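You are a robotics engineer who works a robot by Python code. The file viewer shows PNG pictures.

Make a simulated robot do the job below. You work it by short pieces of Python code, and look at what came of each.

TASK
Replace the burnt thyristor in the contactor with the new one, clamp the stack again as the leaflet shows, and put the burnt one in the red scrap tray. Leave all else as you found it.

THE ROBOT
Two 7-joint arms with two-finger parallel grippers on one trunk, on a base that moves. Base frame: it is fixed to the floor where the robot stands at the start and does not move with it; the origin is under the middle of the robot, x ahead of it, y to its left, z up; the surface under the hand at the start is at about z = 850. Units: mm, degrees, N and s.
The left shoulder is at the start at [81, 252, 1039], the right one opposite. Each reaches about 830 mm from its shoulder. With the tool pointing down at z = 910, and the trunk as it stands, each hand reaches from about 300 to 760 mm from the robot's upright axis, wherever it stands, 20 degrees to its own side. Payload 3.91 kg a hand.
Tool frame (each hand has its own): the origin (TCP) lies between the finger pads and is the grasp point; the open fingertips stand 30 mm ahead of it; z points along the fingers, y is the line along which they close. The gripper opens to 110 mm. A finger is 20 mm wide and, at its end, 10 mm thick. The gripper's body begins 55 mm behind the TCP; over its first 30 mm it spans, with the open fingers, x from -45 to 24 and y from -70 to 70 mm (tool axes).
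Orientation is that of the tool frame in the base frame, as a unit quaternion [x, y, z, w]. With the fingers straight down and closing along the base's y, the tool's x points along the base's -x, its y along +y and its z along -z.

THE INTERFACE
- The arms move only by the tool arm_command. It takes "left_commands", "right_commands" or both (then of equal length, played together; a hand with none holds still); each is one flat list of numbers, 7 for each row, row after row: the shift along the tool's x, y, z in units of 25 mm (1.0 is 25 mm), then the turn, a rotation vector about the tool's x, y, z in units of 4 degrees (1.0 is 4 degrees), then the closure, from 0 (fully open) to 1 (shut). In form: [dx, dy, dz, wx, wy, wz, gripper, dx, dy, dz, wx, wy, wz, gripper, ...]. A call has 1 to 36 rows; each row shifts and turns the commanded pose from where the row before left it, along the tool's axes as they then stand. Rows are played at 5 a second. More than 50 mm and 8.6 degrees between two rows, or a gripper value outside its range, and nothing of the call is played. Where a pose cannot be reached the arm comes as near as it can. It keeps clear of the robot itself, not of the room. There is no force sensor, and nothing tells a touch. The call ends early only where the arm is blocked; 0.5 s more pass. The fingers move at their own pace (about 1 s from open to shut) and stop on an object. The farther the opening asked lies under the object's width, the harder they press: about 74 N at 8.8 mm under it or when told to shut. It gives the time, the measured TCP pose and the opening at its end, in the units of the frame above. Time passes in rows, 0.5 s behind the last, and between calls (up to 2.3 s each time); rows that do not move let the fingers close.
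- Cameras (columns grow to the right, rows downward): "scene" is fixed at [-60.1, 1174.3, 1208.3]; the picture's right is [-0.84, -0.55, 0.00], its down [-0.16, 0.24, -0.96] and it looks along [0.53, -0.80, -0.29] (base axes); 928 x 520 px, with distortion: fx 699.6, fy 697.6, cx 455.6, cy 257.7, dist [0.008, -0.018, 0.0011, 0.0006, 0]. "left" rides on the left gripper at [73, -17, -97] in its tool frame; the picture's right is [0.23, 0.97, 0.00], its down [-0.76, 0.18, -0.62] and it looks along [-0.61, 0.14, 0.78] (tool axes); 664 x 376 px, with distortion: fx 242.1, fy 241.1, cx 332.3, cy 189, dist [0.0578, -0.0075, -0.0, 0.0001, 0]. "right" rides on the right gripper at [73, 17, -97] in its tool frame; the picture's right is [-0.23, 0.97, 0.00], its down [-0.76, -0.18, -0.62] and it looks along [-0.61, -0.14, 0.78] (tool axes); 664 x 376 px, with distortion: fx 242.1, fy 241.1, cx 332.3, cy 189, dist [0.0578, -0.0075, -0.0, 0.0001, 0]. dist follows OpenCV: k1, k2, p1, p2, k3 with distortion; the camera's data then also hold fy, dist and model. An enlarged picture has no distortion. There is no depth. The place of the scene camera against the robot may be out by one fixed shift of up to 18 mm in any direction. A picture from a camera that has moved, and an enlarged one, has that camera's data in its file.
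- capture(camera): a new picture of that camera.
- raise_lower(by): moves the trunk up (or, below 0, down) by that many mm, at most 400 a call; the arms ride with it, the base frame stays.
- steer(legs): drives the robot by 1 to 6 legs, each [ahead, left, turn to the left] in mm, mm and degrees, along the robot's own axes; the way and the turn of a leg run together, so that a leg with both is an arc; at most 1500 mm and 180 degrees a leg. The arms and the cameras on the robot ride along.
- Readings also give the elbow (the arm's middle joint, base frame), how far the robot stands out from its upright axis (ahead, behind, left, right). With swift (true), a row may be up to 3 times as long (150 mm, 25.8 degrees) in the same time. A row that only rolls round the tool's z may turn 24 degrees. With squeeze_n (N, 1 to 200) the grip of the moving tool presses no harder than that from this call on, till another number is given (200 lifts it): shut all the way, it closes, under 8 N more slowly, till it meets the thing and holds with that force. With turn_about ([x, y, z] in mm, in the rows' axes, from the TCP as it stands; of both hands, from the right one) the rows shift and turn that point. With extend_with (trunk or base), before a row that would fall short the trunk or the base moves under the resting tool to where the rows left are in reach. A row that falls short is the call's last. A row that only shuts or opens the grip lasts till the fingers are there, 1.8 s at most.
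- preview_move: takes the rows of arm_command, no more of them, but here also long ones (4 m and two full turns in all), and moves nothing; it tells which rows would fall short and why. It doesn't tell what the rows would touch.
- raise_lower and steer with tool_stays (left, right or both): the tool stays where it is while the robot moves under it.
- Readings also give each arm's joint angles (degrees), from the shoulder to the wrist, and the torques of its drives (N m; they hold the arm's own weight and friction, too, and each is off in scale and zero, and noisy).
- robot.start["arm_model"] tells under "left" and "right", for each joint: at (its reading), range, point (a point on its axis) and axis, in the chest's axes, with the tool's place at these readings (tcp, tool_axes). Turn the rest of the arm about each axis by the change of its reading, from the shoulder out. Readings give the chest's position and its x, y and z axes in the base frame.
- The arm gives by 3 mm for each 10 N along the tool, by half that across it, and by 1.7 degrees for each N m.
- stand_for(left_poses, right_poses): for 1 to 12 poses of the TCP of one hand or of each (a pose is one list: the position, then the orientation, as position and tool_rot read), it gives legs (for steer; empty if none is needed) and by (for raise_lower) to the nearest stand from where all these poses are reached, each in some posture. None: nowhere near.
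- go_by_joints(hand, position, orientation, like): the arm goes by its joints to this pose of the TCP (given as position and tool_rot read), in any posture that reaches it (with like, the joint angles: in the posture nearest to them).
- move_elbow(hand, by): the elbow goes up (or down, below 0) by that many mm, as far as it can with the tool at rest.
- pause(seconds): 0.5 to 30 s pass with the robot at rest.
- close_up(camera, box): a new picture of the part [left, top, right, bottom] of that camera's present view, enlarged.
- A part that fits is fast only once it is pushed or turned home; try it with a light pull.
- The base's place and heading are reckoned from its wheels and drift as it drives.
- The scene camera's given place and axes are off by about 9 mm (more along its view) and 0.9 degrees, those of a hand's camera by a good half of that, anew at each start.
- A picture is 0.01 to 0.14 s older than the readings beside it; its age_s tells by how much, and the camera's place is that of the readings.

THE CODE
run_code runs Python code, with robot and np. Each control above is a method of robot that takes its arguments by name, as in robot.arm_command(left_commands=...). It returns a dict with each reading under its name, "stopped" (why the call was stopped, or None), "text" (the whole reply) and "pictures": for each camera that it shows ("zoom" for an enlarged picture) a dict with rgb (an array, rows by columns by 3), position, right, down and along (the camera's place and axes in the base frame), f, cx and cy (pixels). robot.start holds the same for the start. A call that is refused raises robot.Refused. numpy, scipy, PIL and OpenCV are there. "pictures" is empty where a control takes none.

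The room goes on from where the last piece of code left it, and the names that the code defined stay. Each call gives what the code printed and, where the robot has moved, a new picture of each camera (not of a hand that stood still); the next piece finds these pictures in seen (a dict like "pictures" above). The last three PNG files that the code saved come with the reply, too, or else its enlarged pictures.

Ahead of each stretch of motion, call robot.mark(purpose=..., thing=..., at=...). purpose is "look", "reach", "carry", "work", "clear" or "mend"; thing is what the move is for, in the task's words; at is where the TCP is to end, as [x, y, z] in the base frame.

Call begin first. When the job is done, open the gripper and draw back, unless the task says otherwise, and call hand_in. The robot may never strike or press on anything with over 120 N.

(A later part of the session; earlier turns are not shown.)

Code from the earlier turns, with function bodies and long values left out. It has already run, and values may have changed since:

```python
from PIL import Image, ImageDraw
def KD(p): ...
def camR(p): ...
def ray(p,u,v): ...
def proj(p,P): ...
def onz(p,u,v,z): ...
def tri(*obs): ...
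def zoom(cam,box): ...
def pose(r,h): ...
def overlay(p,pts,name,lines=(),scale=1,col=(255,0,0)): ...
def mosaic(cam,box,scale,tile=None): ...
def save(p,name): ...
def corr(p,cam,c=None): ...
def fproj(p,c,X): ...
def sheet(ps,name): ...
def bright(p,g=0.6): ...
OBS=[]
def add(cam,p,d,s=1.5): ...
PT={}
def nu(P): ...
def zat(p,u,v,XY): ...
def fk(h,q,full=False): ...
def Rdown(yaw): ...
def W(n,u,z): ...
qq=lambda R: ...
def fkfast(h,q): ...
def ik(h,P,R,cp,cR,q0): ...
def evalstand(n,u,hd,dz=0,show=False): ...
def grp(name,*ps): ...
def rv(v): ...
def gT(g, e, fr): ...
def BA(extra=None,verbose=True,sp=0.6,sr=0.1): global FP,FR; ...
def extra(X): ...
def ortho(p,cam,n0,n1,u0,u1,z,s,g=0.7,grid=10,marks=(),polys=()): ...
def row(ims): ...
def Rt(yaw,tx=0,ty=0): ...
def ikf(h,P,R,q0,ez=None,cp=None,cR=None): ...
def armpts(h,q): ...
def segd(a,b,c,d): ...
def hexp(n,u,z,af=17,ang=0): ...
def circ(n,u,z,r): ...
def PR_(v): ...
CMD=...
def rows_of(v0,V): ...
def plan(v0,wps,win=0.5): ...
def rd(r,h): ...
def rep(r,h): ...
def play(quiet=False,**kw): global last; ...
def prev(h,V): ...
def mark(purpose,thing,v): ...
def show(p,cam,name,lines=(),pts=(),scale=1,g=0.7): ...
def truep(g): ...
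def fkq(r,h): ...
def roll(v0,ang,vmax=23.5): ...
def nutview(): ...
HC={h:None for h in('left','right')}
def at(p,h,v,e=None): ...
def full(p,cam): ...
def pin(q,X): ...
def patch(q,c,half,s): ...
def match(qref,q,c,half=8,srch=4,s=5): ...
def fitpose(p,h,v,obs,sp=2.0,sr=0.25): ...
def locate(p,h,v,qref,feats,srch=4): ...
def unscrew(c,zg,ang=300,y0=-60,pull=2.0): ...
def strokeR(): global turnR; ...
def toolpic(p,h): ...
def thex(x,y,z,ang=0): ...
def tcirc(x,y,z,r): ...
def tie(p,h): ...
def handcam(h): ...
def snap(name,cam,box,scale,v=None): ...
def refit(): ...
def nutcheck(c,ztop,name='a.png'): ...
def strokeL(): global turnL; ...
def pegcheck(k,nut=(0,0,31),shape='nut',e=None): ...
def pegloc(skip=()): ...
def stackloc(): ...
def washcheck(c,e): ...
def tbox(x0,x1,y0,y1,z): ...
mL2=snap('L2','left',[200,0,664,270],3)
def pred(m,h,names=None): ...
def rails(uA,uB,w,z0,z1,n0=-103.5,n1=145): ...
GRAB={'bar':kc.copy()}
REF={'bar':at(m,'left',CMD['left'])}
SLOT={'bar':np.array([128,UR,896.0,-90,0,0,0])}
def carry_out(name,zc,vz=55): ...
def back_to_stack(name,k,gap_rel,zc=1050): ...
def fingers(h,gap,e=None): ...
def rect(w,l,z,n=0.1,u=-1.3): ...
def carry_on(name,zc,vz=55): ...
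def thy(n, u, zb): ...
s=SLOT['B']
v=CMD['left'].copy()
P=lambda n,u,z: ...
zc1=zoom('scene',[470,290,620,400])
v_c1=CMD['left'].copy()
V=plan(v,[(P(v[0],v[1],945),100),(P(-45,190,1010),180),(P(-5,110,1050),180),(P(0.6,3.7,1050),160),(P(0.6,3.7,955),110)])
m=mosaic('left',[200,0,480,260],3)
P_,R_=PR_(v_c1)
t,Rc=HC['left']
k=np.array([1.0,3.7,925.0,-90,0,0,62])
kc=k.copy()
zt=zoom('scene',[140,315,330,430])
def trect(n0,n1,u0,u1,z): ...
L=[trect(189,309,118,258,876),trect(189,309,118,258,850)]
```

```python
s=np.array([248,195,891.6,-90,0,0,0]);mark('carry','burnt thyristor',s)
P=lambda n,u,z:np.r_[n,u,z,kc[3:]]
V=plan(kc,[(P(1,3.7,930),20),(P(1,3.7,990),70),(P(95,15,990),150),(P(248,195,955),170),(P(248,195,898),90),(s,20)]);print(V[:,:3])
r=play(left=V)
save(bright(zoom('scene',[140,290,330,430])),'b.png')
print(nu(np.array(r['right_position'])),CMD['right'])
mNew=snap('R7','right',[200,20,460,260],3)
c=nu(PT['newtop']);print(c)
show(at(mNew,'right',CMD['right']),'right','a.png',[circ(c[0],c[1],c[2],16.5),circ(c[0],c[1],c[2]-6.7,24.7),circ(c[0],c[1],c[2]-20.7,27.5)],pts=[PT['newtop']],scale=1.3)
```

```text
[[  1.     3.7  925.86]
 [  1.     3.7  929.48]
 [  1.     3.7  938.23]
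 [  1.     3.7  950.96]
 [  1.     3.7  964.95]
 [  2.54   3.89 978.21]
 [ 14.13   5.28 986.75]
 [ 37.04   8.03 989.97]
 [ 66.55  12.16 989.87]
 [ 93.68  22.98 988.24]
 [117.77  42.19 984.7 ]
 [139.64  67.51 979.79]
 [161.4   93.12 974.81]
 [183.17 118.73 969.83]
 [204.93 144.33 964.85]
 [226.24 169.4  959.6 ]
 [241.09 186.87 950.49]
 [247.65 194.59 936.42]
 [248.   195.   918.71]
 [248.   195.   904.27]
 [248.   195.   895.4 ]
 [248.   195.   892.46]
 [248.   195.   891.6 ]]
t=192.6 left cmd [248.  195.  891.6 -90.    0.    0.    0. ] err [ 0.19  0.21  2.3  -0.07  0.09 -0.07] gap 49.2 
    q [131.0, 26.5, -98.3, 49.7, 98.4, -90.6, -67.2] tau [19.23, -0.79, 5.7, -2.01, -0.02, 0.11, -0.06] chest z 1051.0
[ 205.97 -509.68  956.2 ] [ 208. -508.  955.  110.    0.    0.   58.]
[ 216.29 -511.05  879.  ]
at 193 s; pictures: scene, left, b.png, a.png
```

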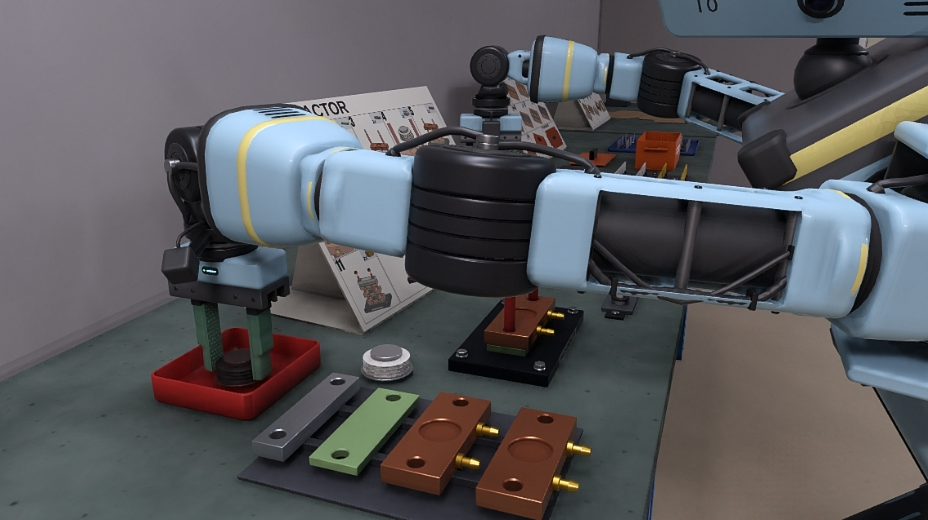

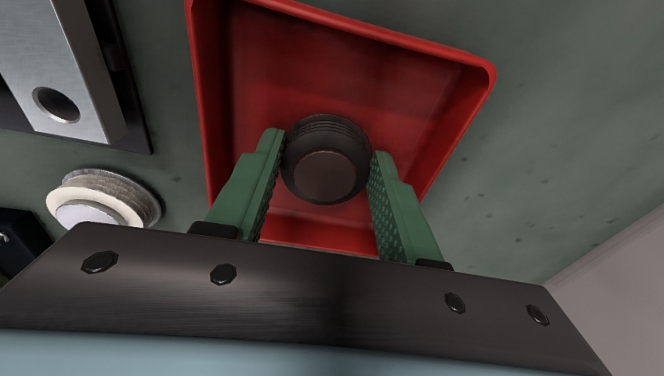

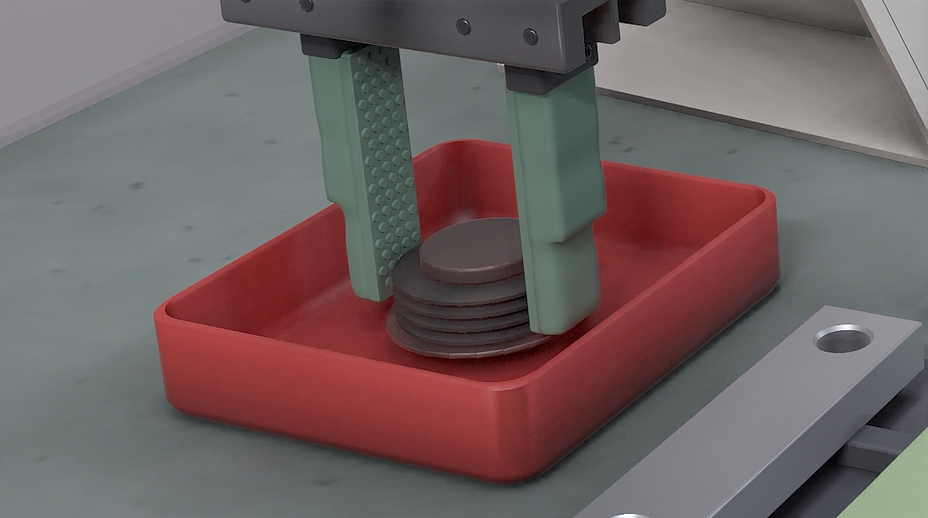

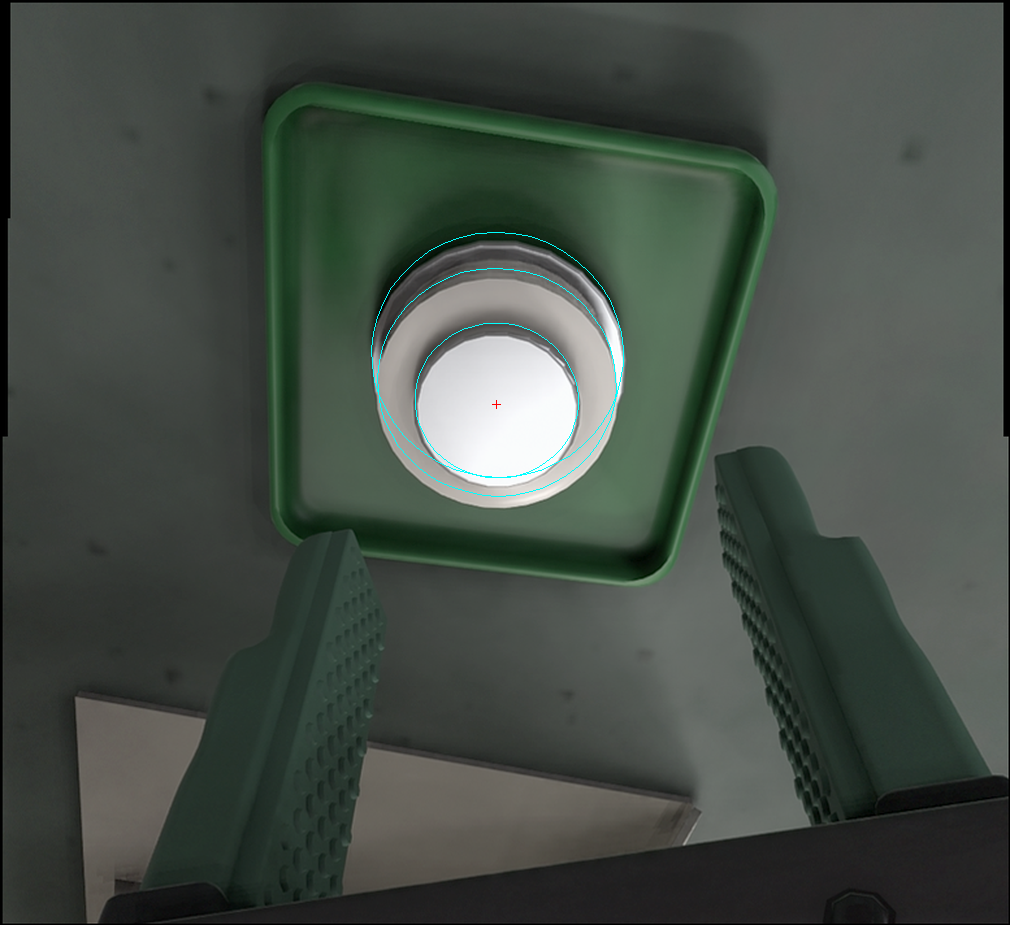

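```python
v=CMD['left'].copy();v[2]-=1.0;v1=v.copy();v1[6]=64;up=np.array([205,215,1010,-90,0,0,64])
mark('clear','burnt thyristor',up)
V=np.vstack([v,v1,plan(v1,[(np.r_[v1[:2],945,v1[3:]],100),(up,140)])])
r=play(left=V,squeeze_n=200)
k=np.array([215.6,-514.2,892.3,90,0,0,64]);mark('reach','new thyristor',k)
V=plan(CMD['right'],[(np.r_[k[:2],925,k[3:]],80),(np.r_[k[:2],900,k[3:]],70),(k,30)])
r=play(right=V)
def thyT(x,y,zb,r_=1): # tool frame, zb = bottom face
    return [tcirc(x,y,zb-26,16.5),tcirc(x,y,zb-19.3,24.7),tcirc(x,y,zb-5.3,27.5)]
zh=zoom('right',[255,95,425,225]);overlay(bright(toolpic(zh,'right'),0.8),[],'a.png',lines=thyT(-5,0,39.3),scale=2)
zs=zoom('scene',[470,170,560,240]);show(zs,'scene','b.png',fingers('right',65.8),scale=1.3)
```

```text
t=195.5 left cmd [ 205.  215. 1010.  -90.    0.    0.   64.] err [-0.36  1.12  1.9   0.    0.   -0.07] gap 64.3 
    q [142.5, 33.2, -95.7, 59.2, 101.4, -102.1, -63.6] tau [18.09, -1.65, 5.91, -1.69, -0.04, 0.03, -0.05] chest z 1049.1
t=197.5 right cmd [ 215.6 -514.2  892.3   90.     0.     0.    64. ] err [-1.4  -1.88 -0.1  -0.16  0.02  0.09] gap 63.5 
    q [135.4, 41.7, -106.5, 53.2, 102.0, -88.5, -80.3] tau [17.1, -2.28, 8.49, -3.54, -0.11, 0.0, -0.04] chest z 1049.1
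at 198 s; pictures: scene, right, left, a.png, b.png
```

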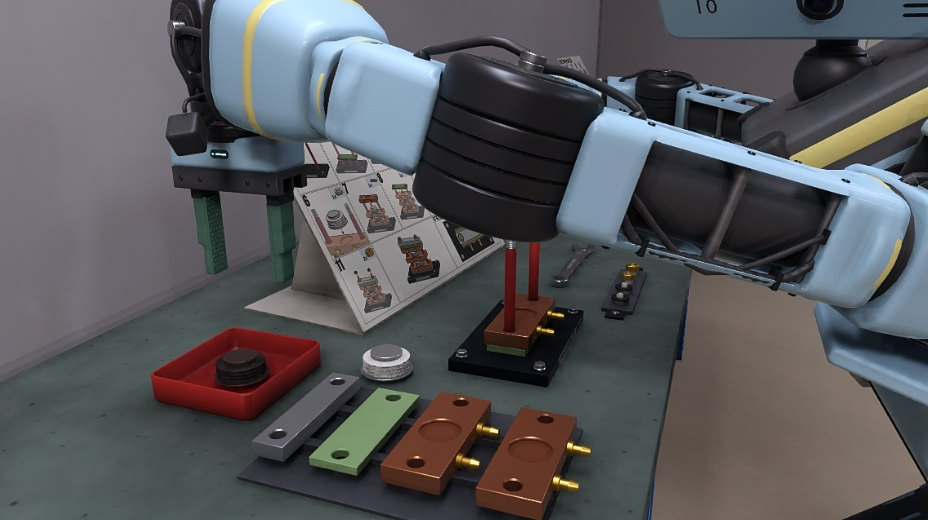

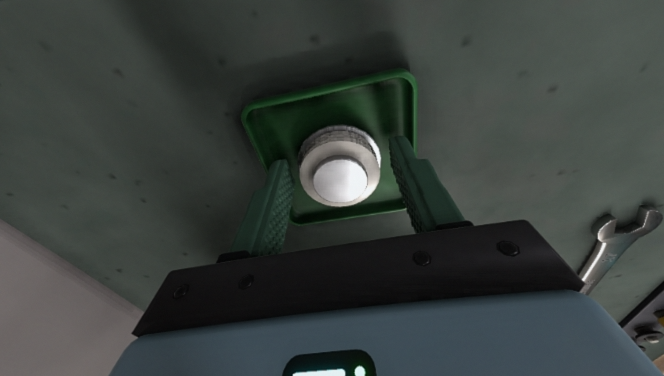

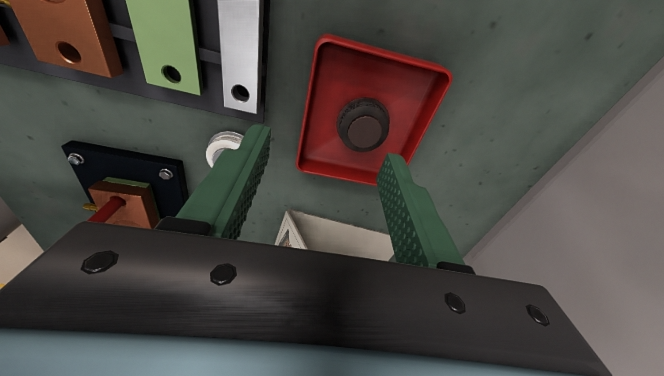

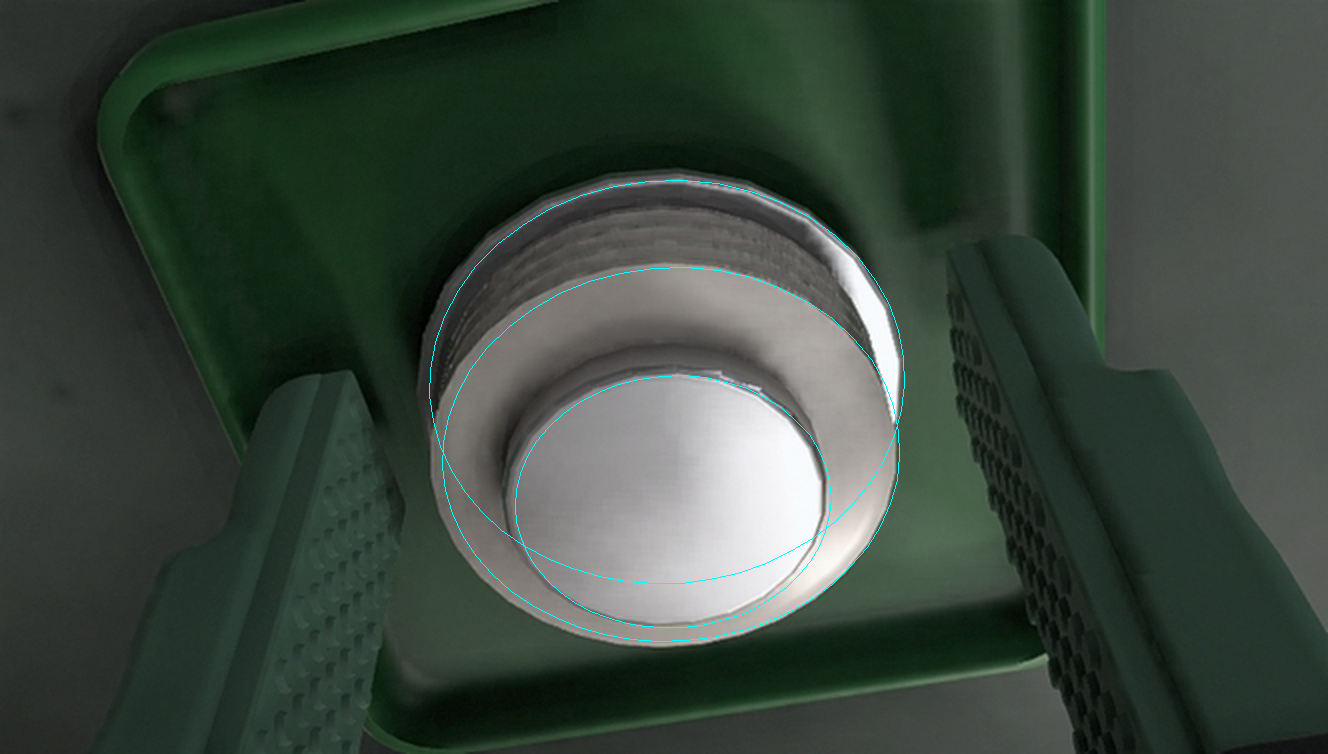

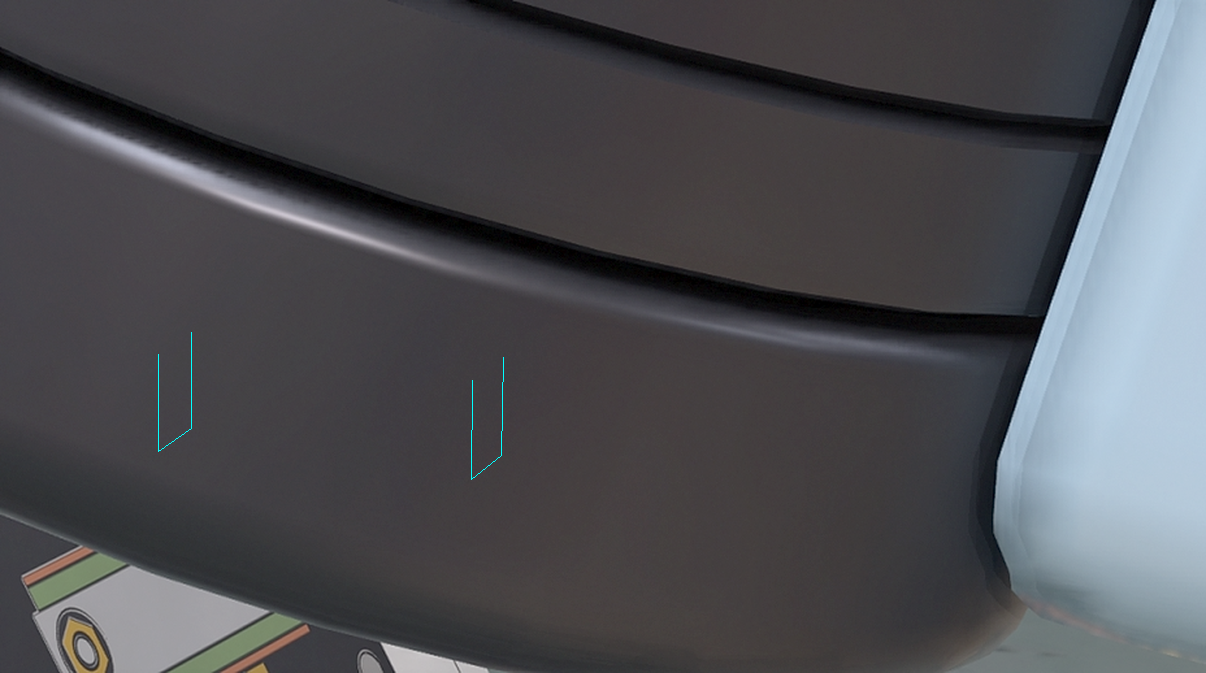

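```python
k=CMD['right'].copy();k[0]+=0.7;k[6]=60;kc=k.copy();kc[6]=0
r=play(right=[k,kc],squeeze_n=50)
if not 47<r['right_finger_gap']<52: raise RuntimeError('grip')
mark('carry','new thyristor',[0.4,-6.3,925.7])
P=lambda n,u,z:np.r_[n,u,z,kc[3:]]
V=plan(kc,[(P(*kc[:2],897),25),(P(*kc[:2],945),90),(P(70,-440,1010),190),(P(5,-130,1062),200),(P(0.4,-6.3,1062),160),(P(0.4,-6.3,965),120),(P(0.4,-6.3,939),50)]);print(V[:,:3])
r=play(right=V)
mR8=snap('R8','right',[180,0,500,260],3);save(bright(mR8),'a.png');pred(mR8,'right')
zs=zoom('scene',[470,265,580,355]);save(bright(zs),'b.png')
```

```text
t=198.7 right cmd [ 216.3 -514.2  892.3   90.     0.     0.     0. ] err [-1.59 -0.96  0.4  -0.16  0.02  0.09] gap 49.3 
    q [135.3, 41.5, -106.4, 52.6, 102.0, -88.5, -80.4] tau [17.76, -2.26, 8.26, -3.55, -0.08, -0.07, -0.02] chest z 1049.1
[[ 216.3  -514.2   893.35]
 [ 216.3  -514.2   899.02]
 [ 216.3  -514.2   911.1 ]
 [ 215.52 -513.81  927.76]
 [ 205.59 -508.77  944.07]
 [ 184.22 -497.93  958.93]
 [ 154.03 -482.62  972.67]
 [ 123.27 -467.02  986.33]
 [  94.11 -449.88  999.48]
 [  72.8  -425.14 1010.12]
 [  59.99 -392.18 1018.02]
 [  52.07 -354.48 1024.35]
 [  44.16 -316.77 1030.67]
 [  36.25 -279.06 1037.  ]
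 [  28.35 -241.35 1043.32]
 [  20.44 -203.64 1049.65]
 [  12.73 -166.11 1055.79]
 [   7.06 -130.56 1060.02]
 [   3.89  -97.41 1061.9 ]
 [   2.62  -66.09 1062.  ]
 [   1.5   -35.94 1061.21]
 [   0.74  -15.51 1053.11]
 [   0.41   -6.69 1036.3 ]
 [   0.4    -6.3  1013.17]
 [   0.4    -6.3   989.95]
 [   0.4    -6.3   970.53]
 [   0.4    -6.3   956.19]
 [   0.4    -6.3   946.73]
 [   0.4    -6.3   941.05]
 [   0.4    -6.3   939.  ]]
t=204.9 right cmd [  0.4  -6.3 939.   90.    0.    0.    0. ] err [ 0.67 -0.66 -0.5   0.07 -0.09 -0.07] gap 49.3 
    q [146.5, 0.2, -99.2, 90.1, 113.1, -81.6, -3.8] tau [14.78, 2.21, 10.38, -5.14, -0.11, -0.01, -0.06] chest z 1049.2
{'rodR': (391, 636), 'barNR': (525, 335), 'grNR': (592, 290), 'cuNR': (611, 265), 'bNL': (656, 607), 'bFL': (400, 650), 'restNR': (812, 704), 'cu2NL': (630, 718), 'cu1NL': (602, 611), 'bFR': (180, 92)}
at 205 s; pictures: scene, right, a.png, b.png
```

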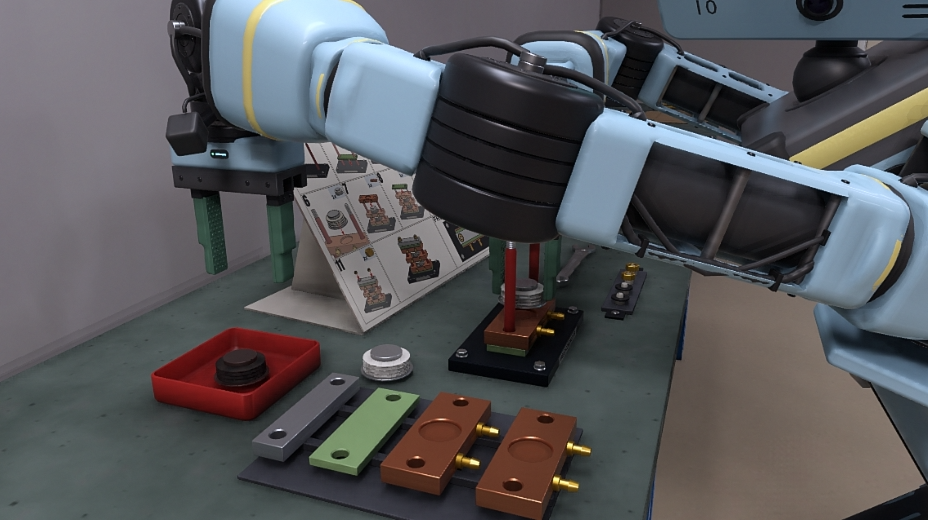

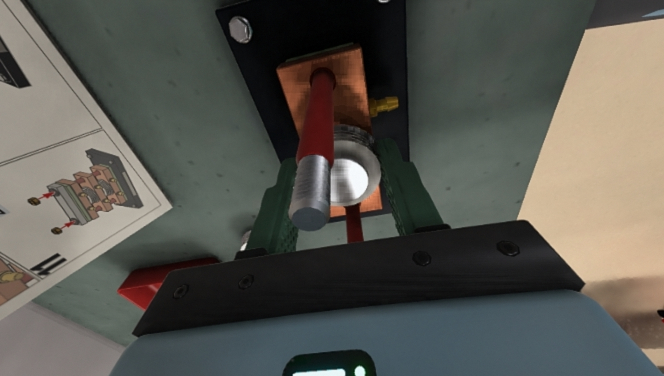

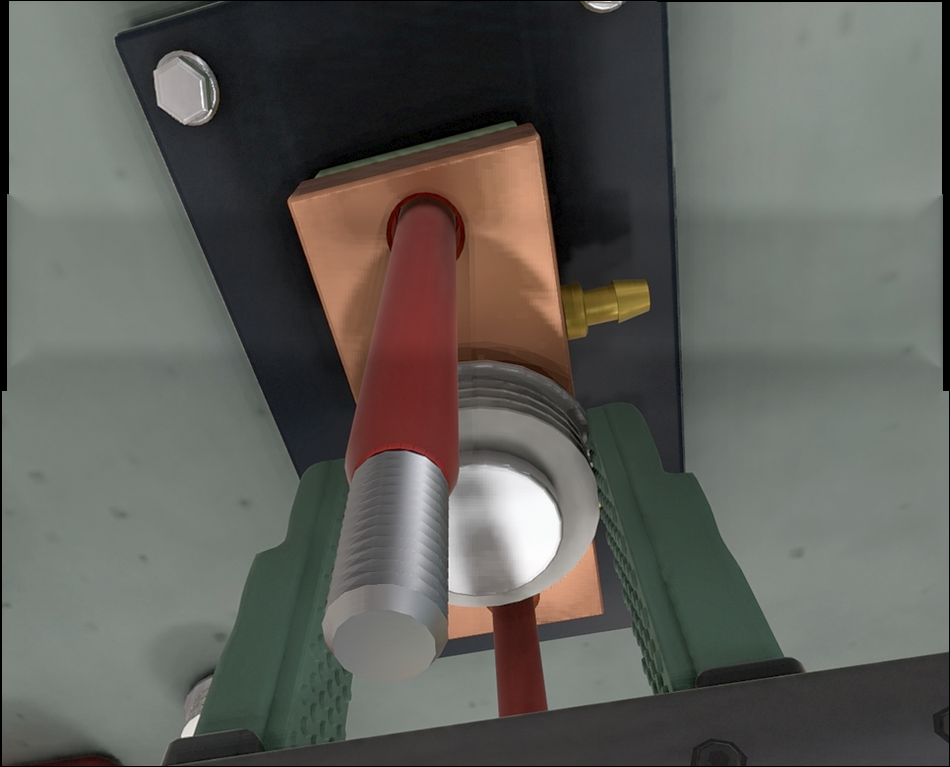

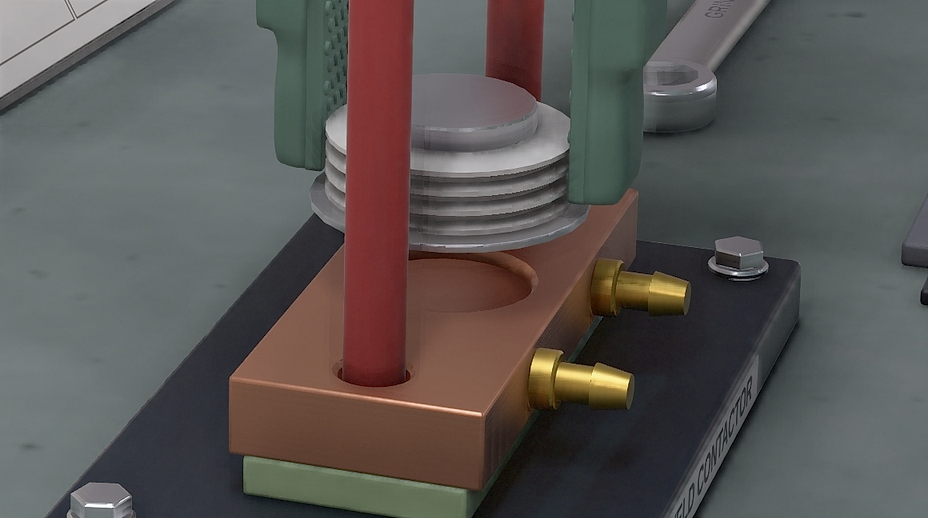

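```python
add('right',mR8,dict(rodR=(385,648),bFR=(181,88),c1FR=(289,201),c1NR=(540,137),c1NL=(603,614)))
OBS[-5]=OBS[-5][:5]+(4,)
add('scene',zs,dict(c1NL=(485,415),c1NR=(638,194)),2)
e,mx=fitpose(mR8,'right',CMD['right'],[(PT['rodR']+[0,0,0.4],(385,648)),(PT['bFR'],(181,88)),(W(25.1,-63.3,889.4),(289,201)),(W(-24.7,-63.3,889.4),(540,137)),(W(-24.7,60.7,889.4),(603,614))],sp=1.0,sr=0.2)
del OBS[-7:]
print(e,mx,CMD['right'][:3]+e[:3])
qh=at(mR8,'right',CMD['right'],e);t,Rc=HC['right'];R_=np.array([qh['right'],qh['down'],qh['along']]).T@Rc;P_=qh['position']-R_@t
def thyT(x,y,zb):return [tcirc(x,y,zb-26,17),tcirc(x,y,zb-19.4,25),tcirc(x,y,zb-5.3,28)]
L=[P_+c@R_.T for c in thyT(-5,0,39.3)]+[rect(50,124,889.4,0.2),circ(0.2,-1.3,889.4,19),circ(0.14,-51.4,1003.3,3.8),circ(0.14,-51.4,889.4,8)]
print('thy bottom',nu(P_+R_@np.array([-5,0,39.3])))
show(qh,'right','a.png',L,scale=1.5);show(zs,'scene','b.png',L,scale=1.5)
```

```text
[-0.37 -0.27 -0.26  0.12 -0.3   0.24] 4.224538220500164 [  0.03  -6.57 938.74]
thy bottom [  0.21  -1.49 899.45]
at 205 s; pictures: a.png, b.png
```

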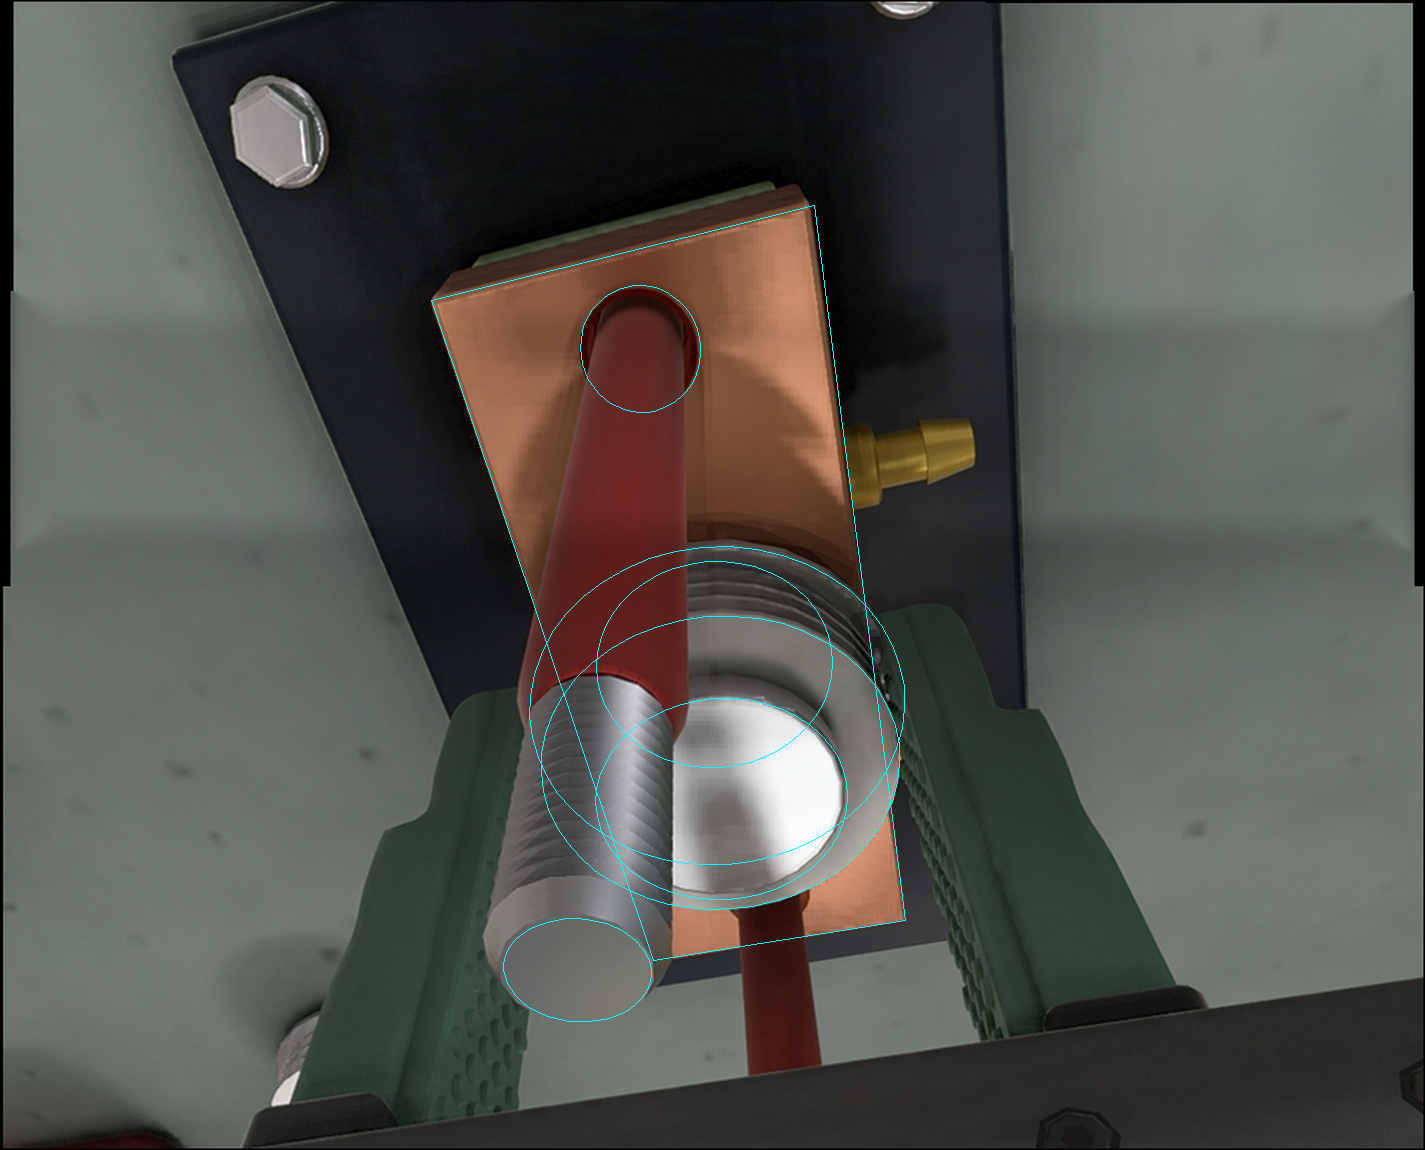

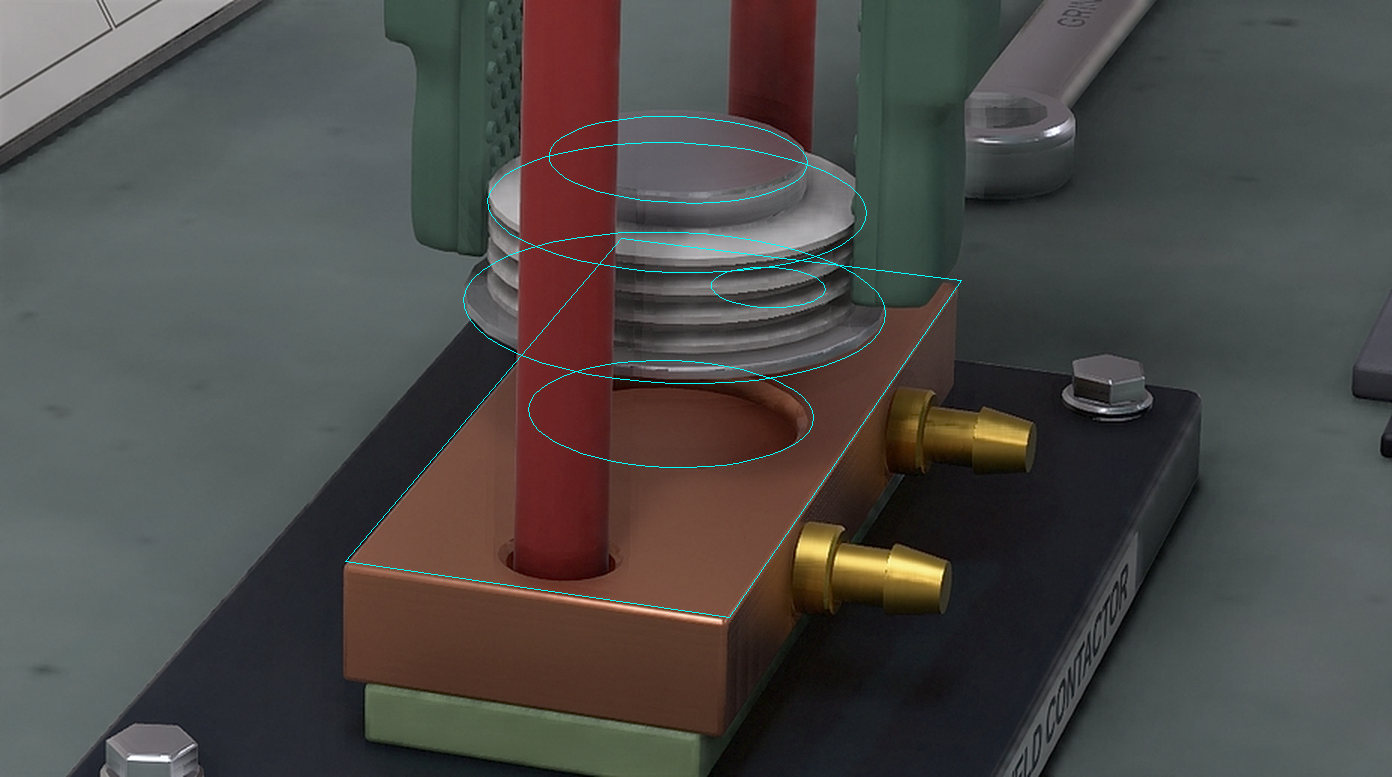

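```python
g=CMD['right']+np.array([0.1,0.5,0,0,0,0,0]);g1=g.copy();g1[2]=931;g2=g.copy();g2[2]=923.8
r=play(right=plan(CMD['right'],[(g1,25),(g2,12)],0.3))
zs=zoom('scene',[470,265,580,355]);L=[circ(0.2,-1.3,912.4,17),circ(0.2,-1.3,905.8,25),circ(0.2,-1.3,891.7,28)];show(zs,'scene','b.png',L,scale=1.5)
```

```text
t=206.4 right cmd [  0.5  -5.8 923.8  90.    0.    0.    0. ] err [-0.96 -1.14  1.7   0.07 -0.09 -0.07] gap 49.3 
    q [145.7, 0.0, -100.7, 90.6, 112.4, -79.8, -3.6] tau [14.12, 1.74, 9.73, -5.33, -0.11, -0.12, -0.11] chest z 1049.5
at 206 s; pictures: scene, right, b.png
```

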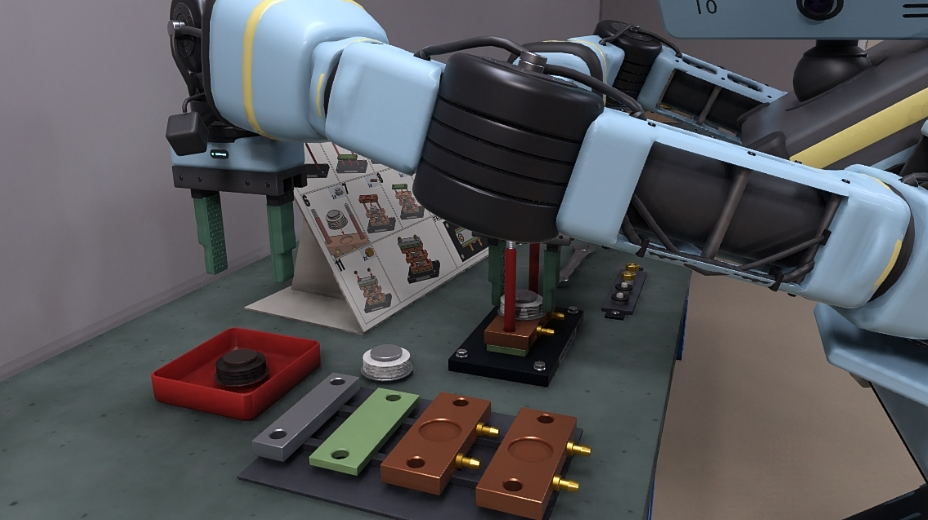

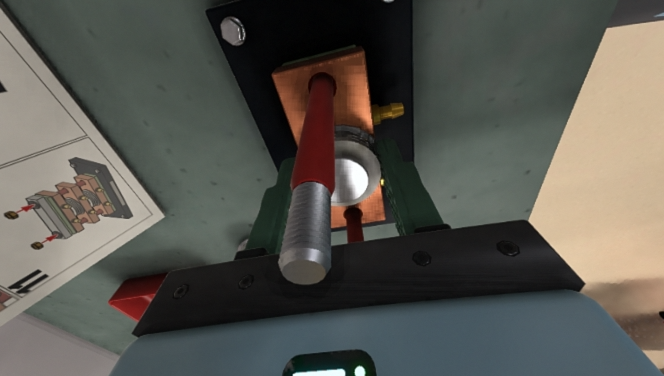

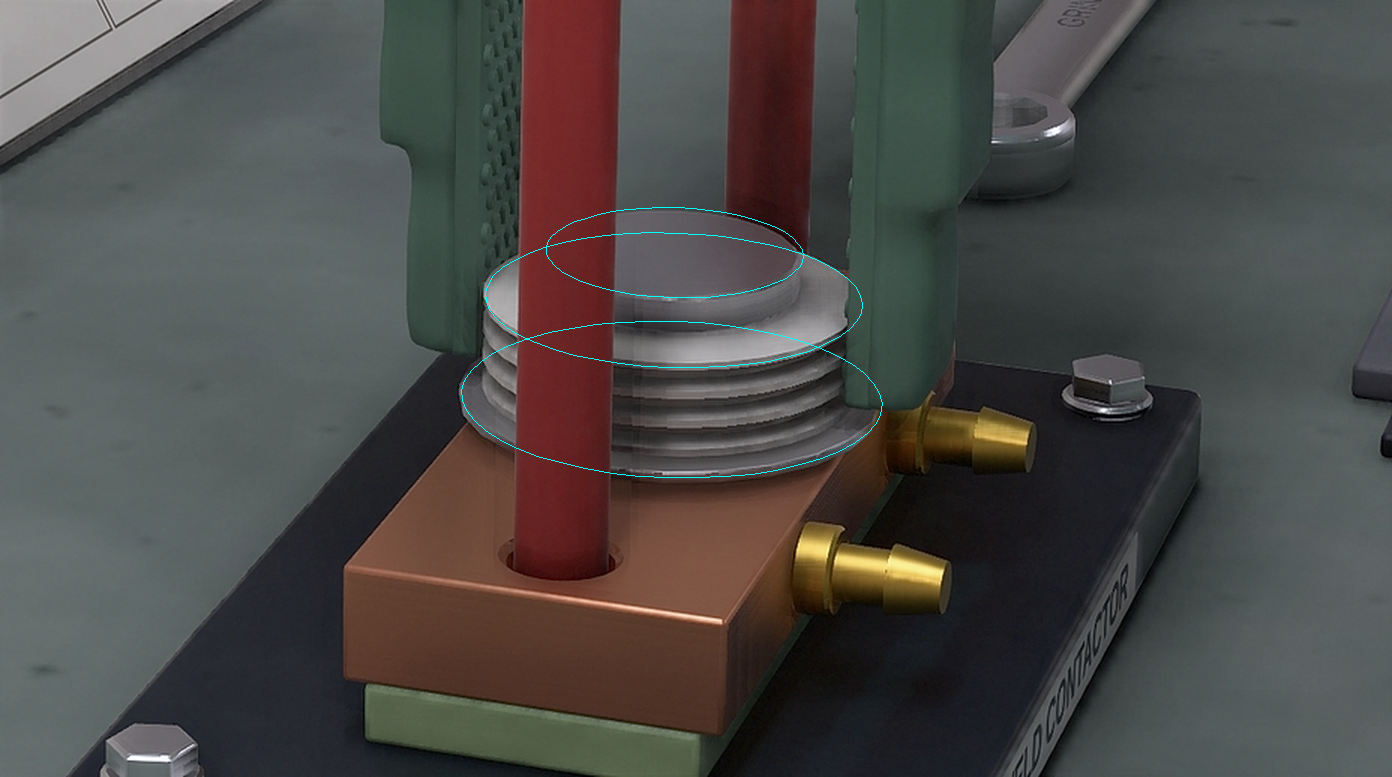

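```python
v=CMD['right'].copy();v[6]=64;w=np.array([-88.7,-199.8,935,180,0,0,32])
mark('clear','new thyristor',w)
play(right=[v],quiet=True,squeeze_n=200)
V=plan(v,[(np.r_[v[:2],1055,v[3:]],120),([-45,-120,1050,135,0,0,45],160),([-88.7,-199.8,980,180,0,0,32],160),(w,90)]);print(V[:,:4])
r=play(right=V)
zs=zoom('scene',[470,265,580,355]);show(zs,'scene','b.png',L,scale=1.5)
```

```text
[[   0.5    -5.8   928.83   90.  ]
 [   0.5    -5.8   942.76   90.  ]
 [   0.5    -5.8   964.87   90.  ]
 [   0.5    -5.8   988.56   90.  ]
 [   0.5    -5.8  1012.25   90.  ]
 [   0.09   -6.84 1034.67   90.41]
 [  -2.99  -14.57 1048.89   93.45]
 [  -9.07  -29.83 1053.87   99.47]
 [ -17.03  -49.8  1053.07  107.34]
 [ -25.02  -69.84 1052.2   115.24]
 [ -33.    -89.89 1051.32  123.13]
 [ -40.95 -109.15 1048.98  131.03]
 [ -48.77 -126.18 1042.41  138.93]
 [ -56.48 -140.97 1031.61  146.82]
 [ -64.15 -154.97 1019.32  154.72]
 [ -71.82 -168.98 1007.04  162.62]
 [ -79.47 -182.94  994.74  170.49]
 [ -85.32 -193.63  981.16  176.52]
 [ -88.29 -199.06  965.51  179.58]
 [ -88.7  -199.8   949.22  180.  ]
 [ -88.7  -199.8   938.77  180.  ]
 [ -88.7  -199.8   935.    180.  ]]
t=211.8 right cmd [ -88.7 -199.8  935.   180.     0.     0.    32. ] err [ 0.27 -2.11 -0.1  -0.13 -0.1   0.15] gap 32.2 
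    q [135.0, 35.7, -83.3, 132.7, 105.7, -93.4, -82.1] tau [11.26, -1.6, 8.8, -4.6, -0.09, 0.05, -0.03] chest z 1049.6
at 212 s; pictures: scene, right, b.png
```

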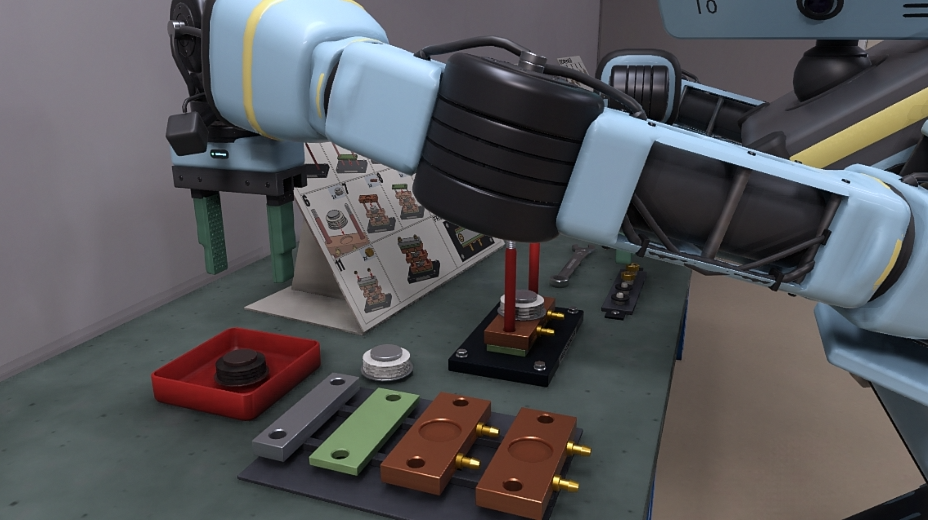

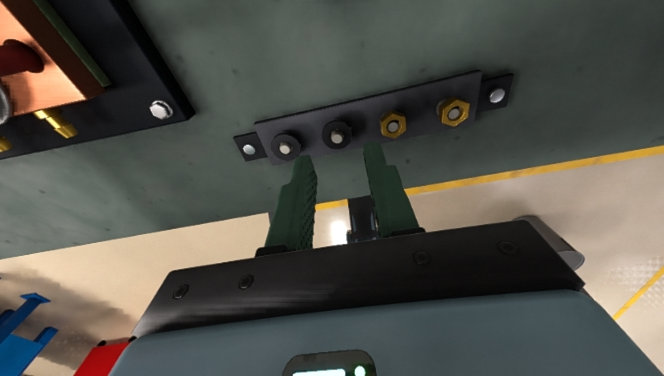

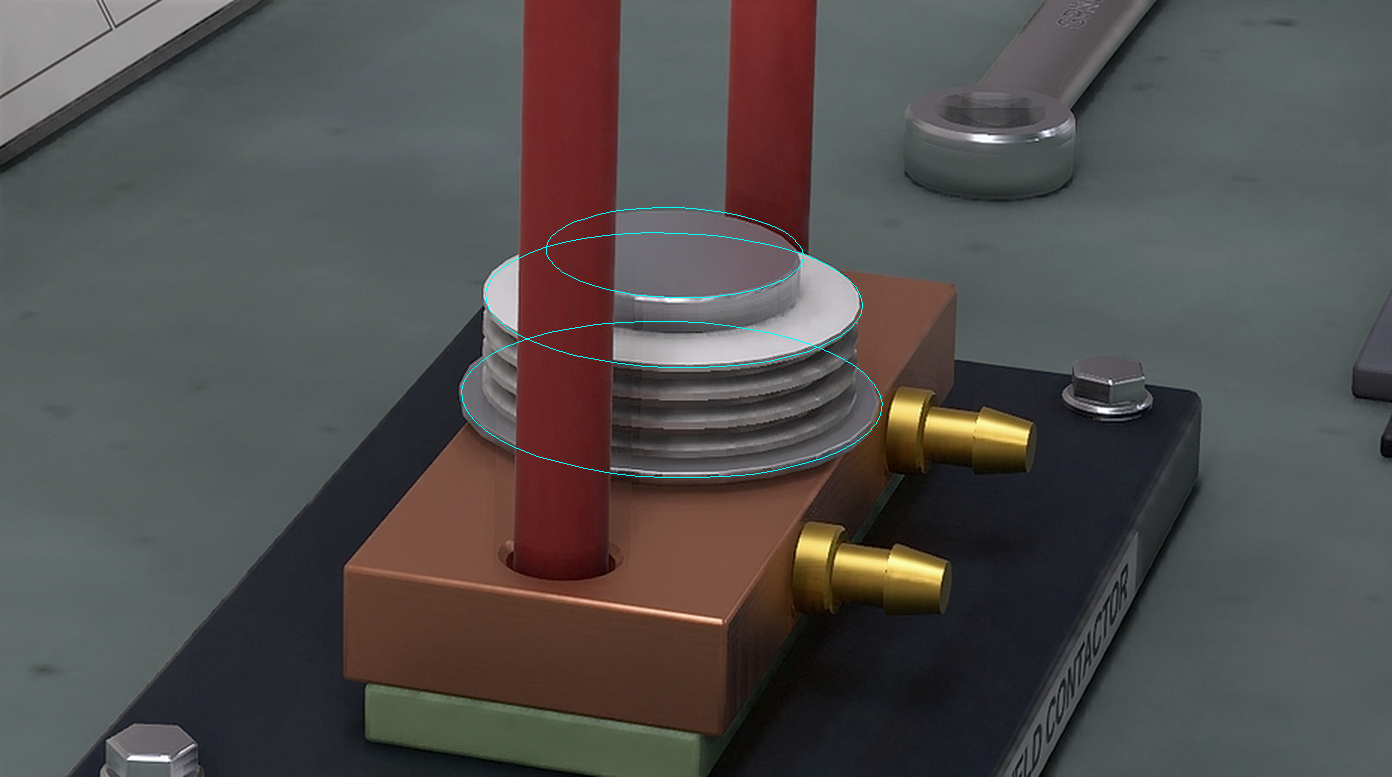

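```python
zs=zoom('scene',[460,245,590,345]);save(bright(zs),'b.png')
k=SLOT['B'].copy();k[6]=62;kc=SLOT['B'].copy();mark('reach','middle heat sink',k)
P=lambda n,u,z:np.r_[n,u,z,k[3:]]
V=plan(CMD['left'],[(P(k[0],k[1],955),200),(P(k[0],k[1],k[2]+8),90),(k,30)])
r=play(left=np.vstack([V,kc]),squeeze_n=200)
def inhand(name,feats,ztop,box=None):
    """shift of the held part in the tool frame against the picture taken when it came off"""
    ref=REF[name];m=mosaic('left',box or [230,0,450,250],3);q=at(m,'left',GRAB[name]);out=[]
    for c,half in feats:
        uv,sc=match(ref,q,(c[0],c[1],ztop),half,4)
        if uv is not None:out.append((c,(nu(onz(q,*uv,ztop))[:2]-c).round(2),round(float(sc),2)))
    print(out);return m
m=inhand('B',[((-24,60),5),((24,60),5),((-24,-62),5),((24,-62),5),((-38,24),7)],928.4)
row([Image.fromarray(bright(REF['B'])['rgb']),Image.fromarray(bright(m)['rgb'])]).save('a.png')
```

```text
t=215.8 left cmd [-78.  251.5 897.1 -90.    0.    0.    0. ] err [-1.55 -0.58  1.4   0.05 -0.25 -0.07] gap 49.3 
    q [137.8, 80.7, -94.7, 136.6, 98.3, -94.6, -33.7] tau [7.37, -2.35, 5.9, -1.59, 0.04, 0.22, 0.04] chest z 1051.3
[((-24, 60), array([-2.27, -2.26]), 0.66), ((24, 60), array([-0.08, -0.18]), 0.67), ((-24, -62), array([-0.2 , -0.05]), 0.83), ((24, -62), array([0.09, 0.4 ]), 0.42)]
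at 216 s; pictures: scene, left, b.png, a.png
```

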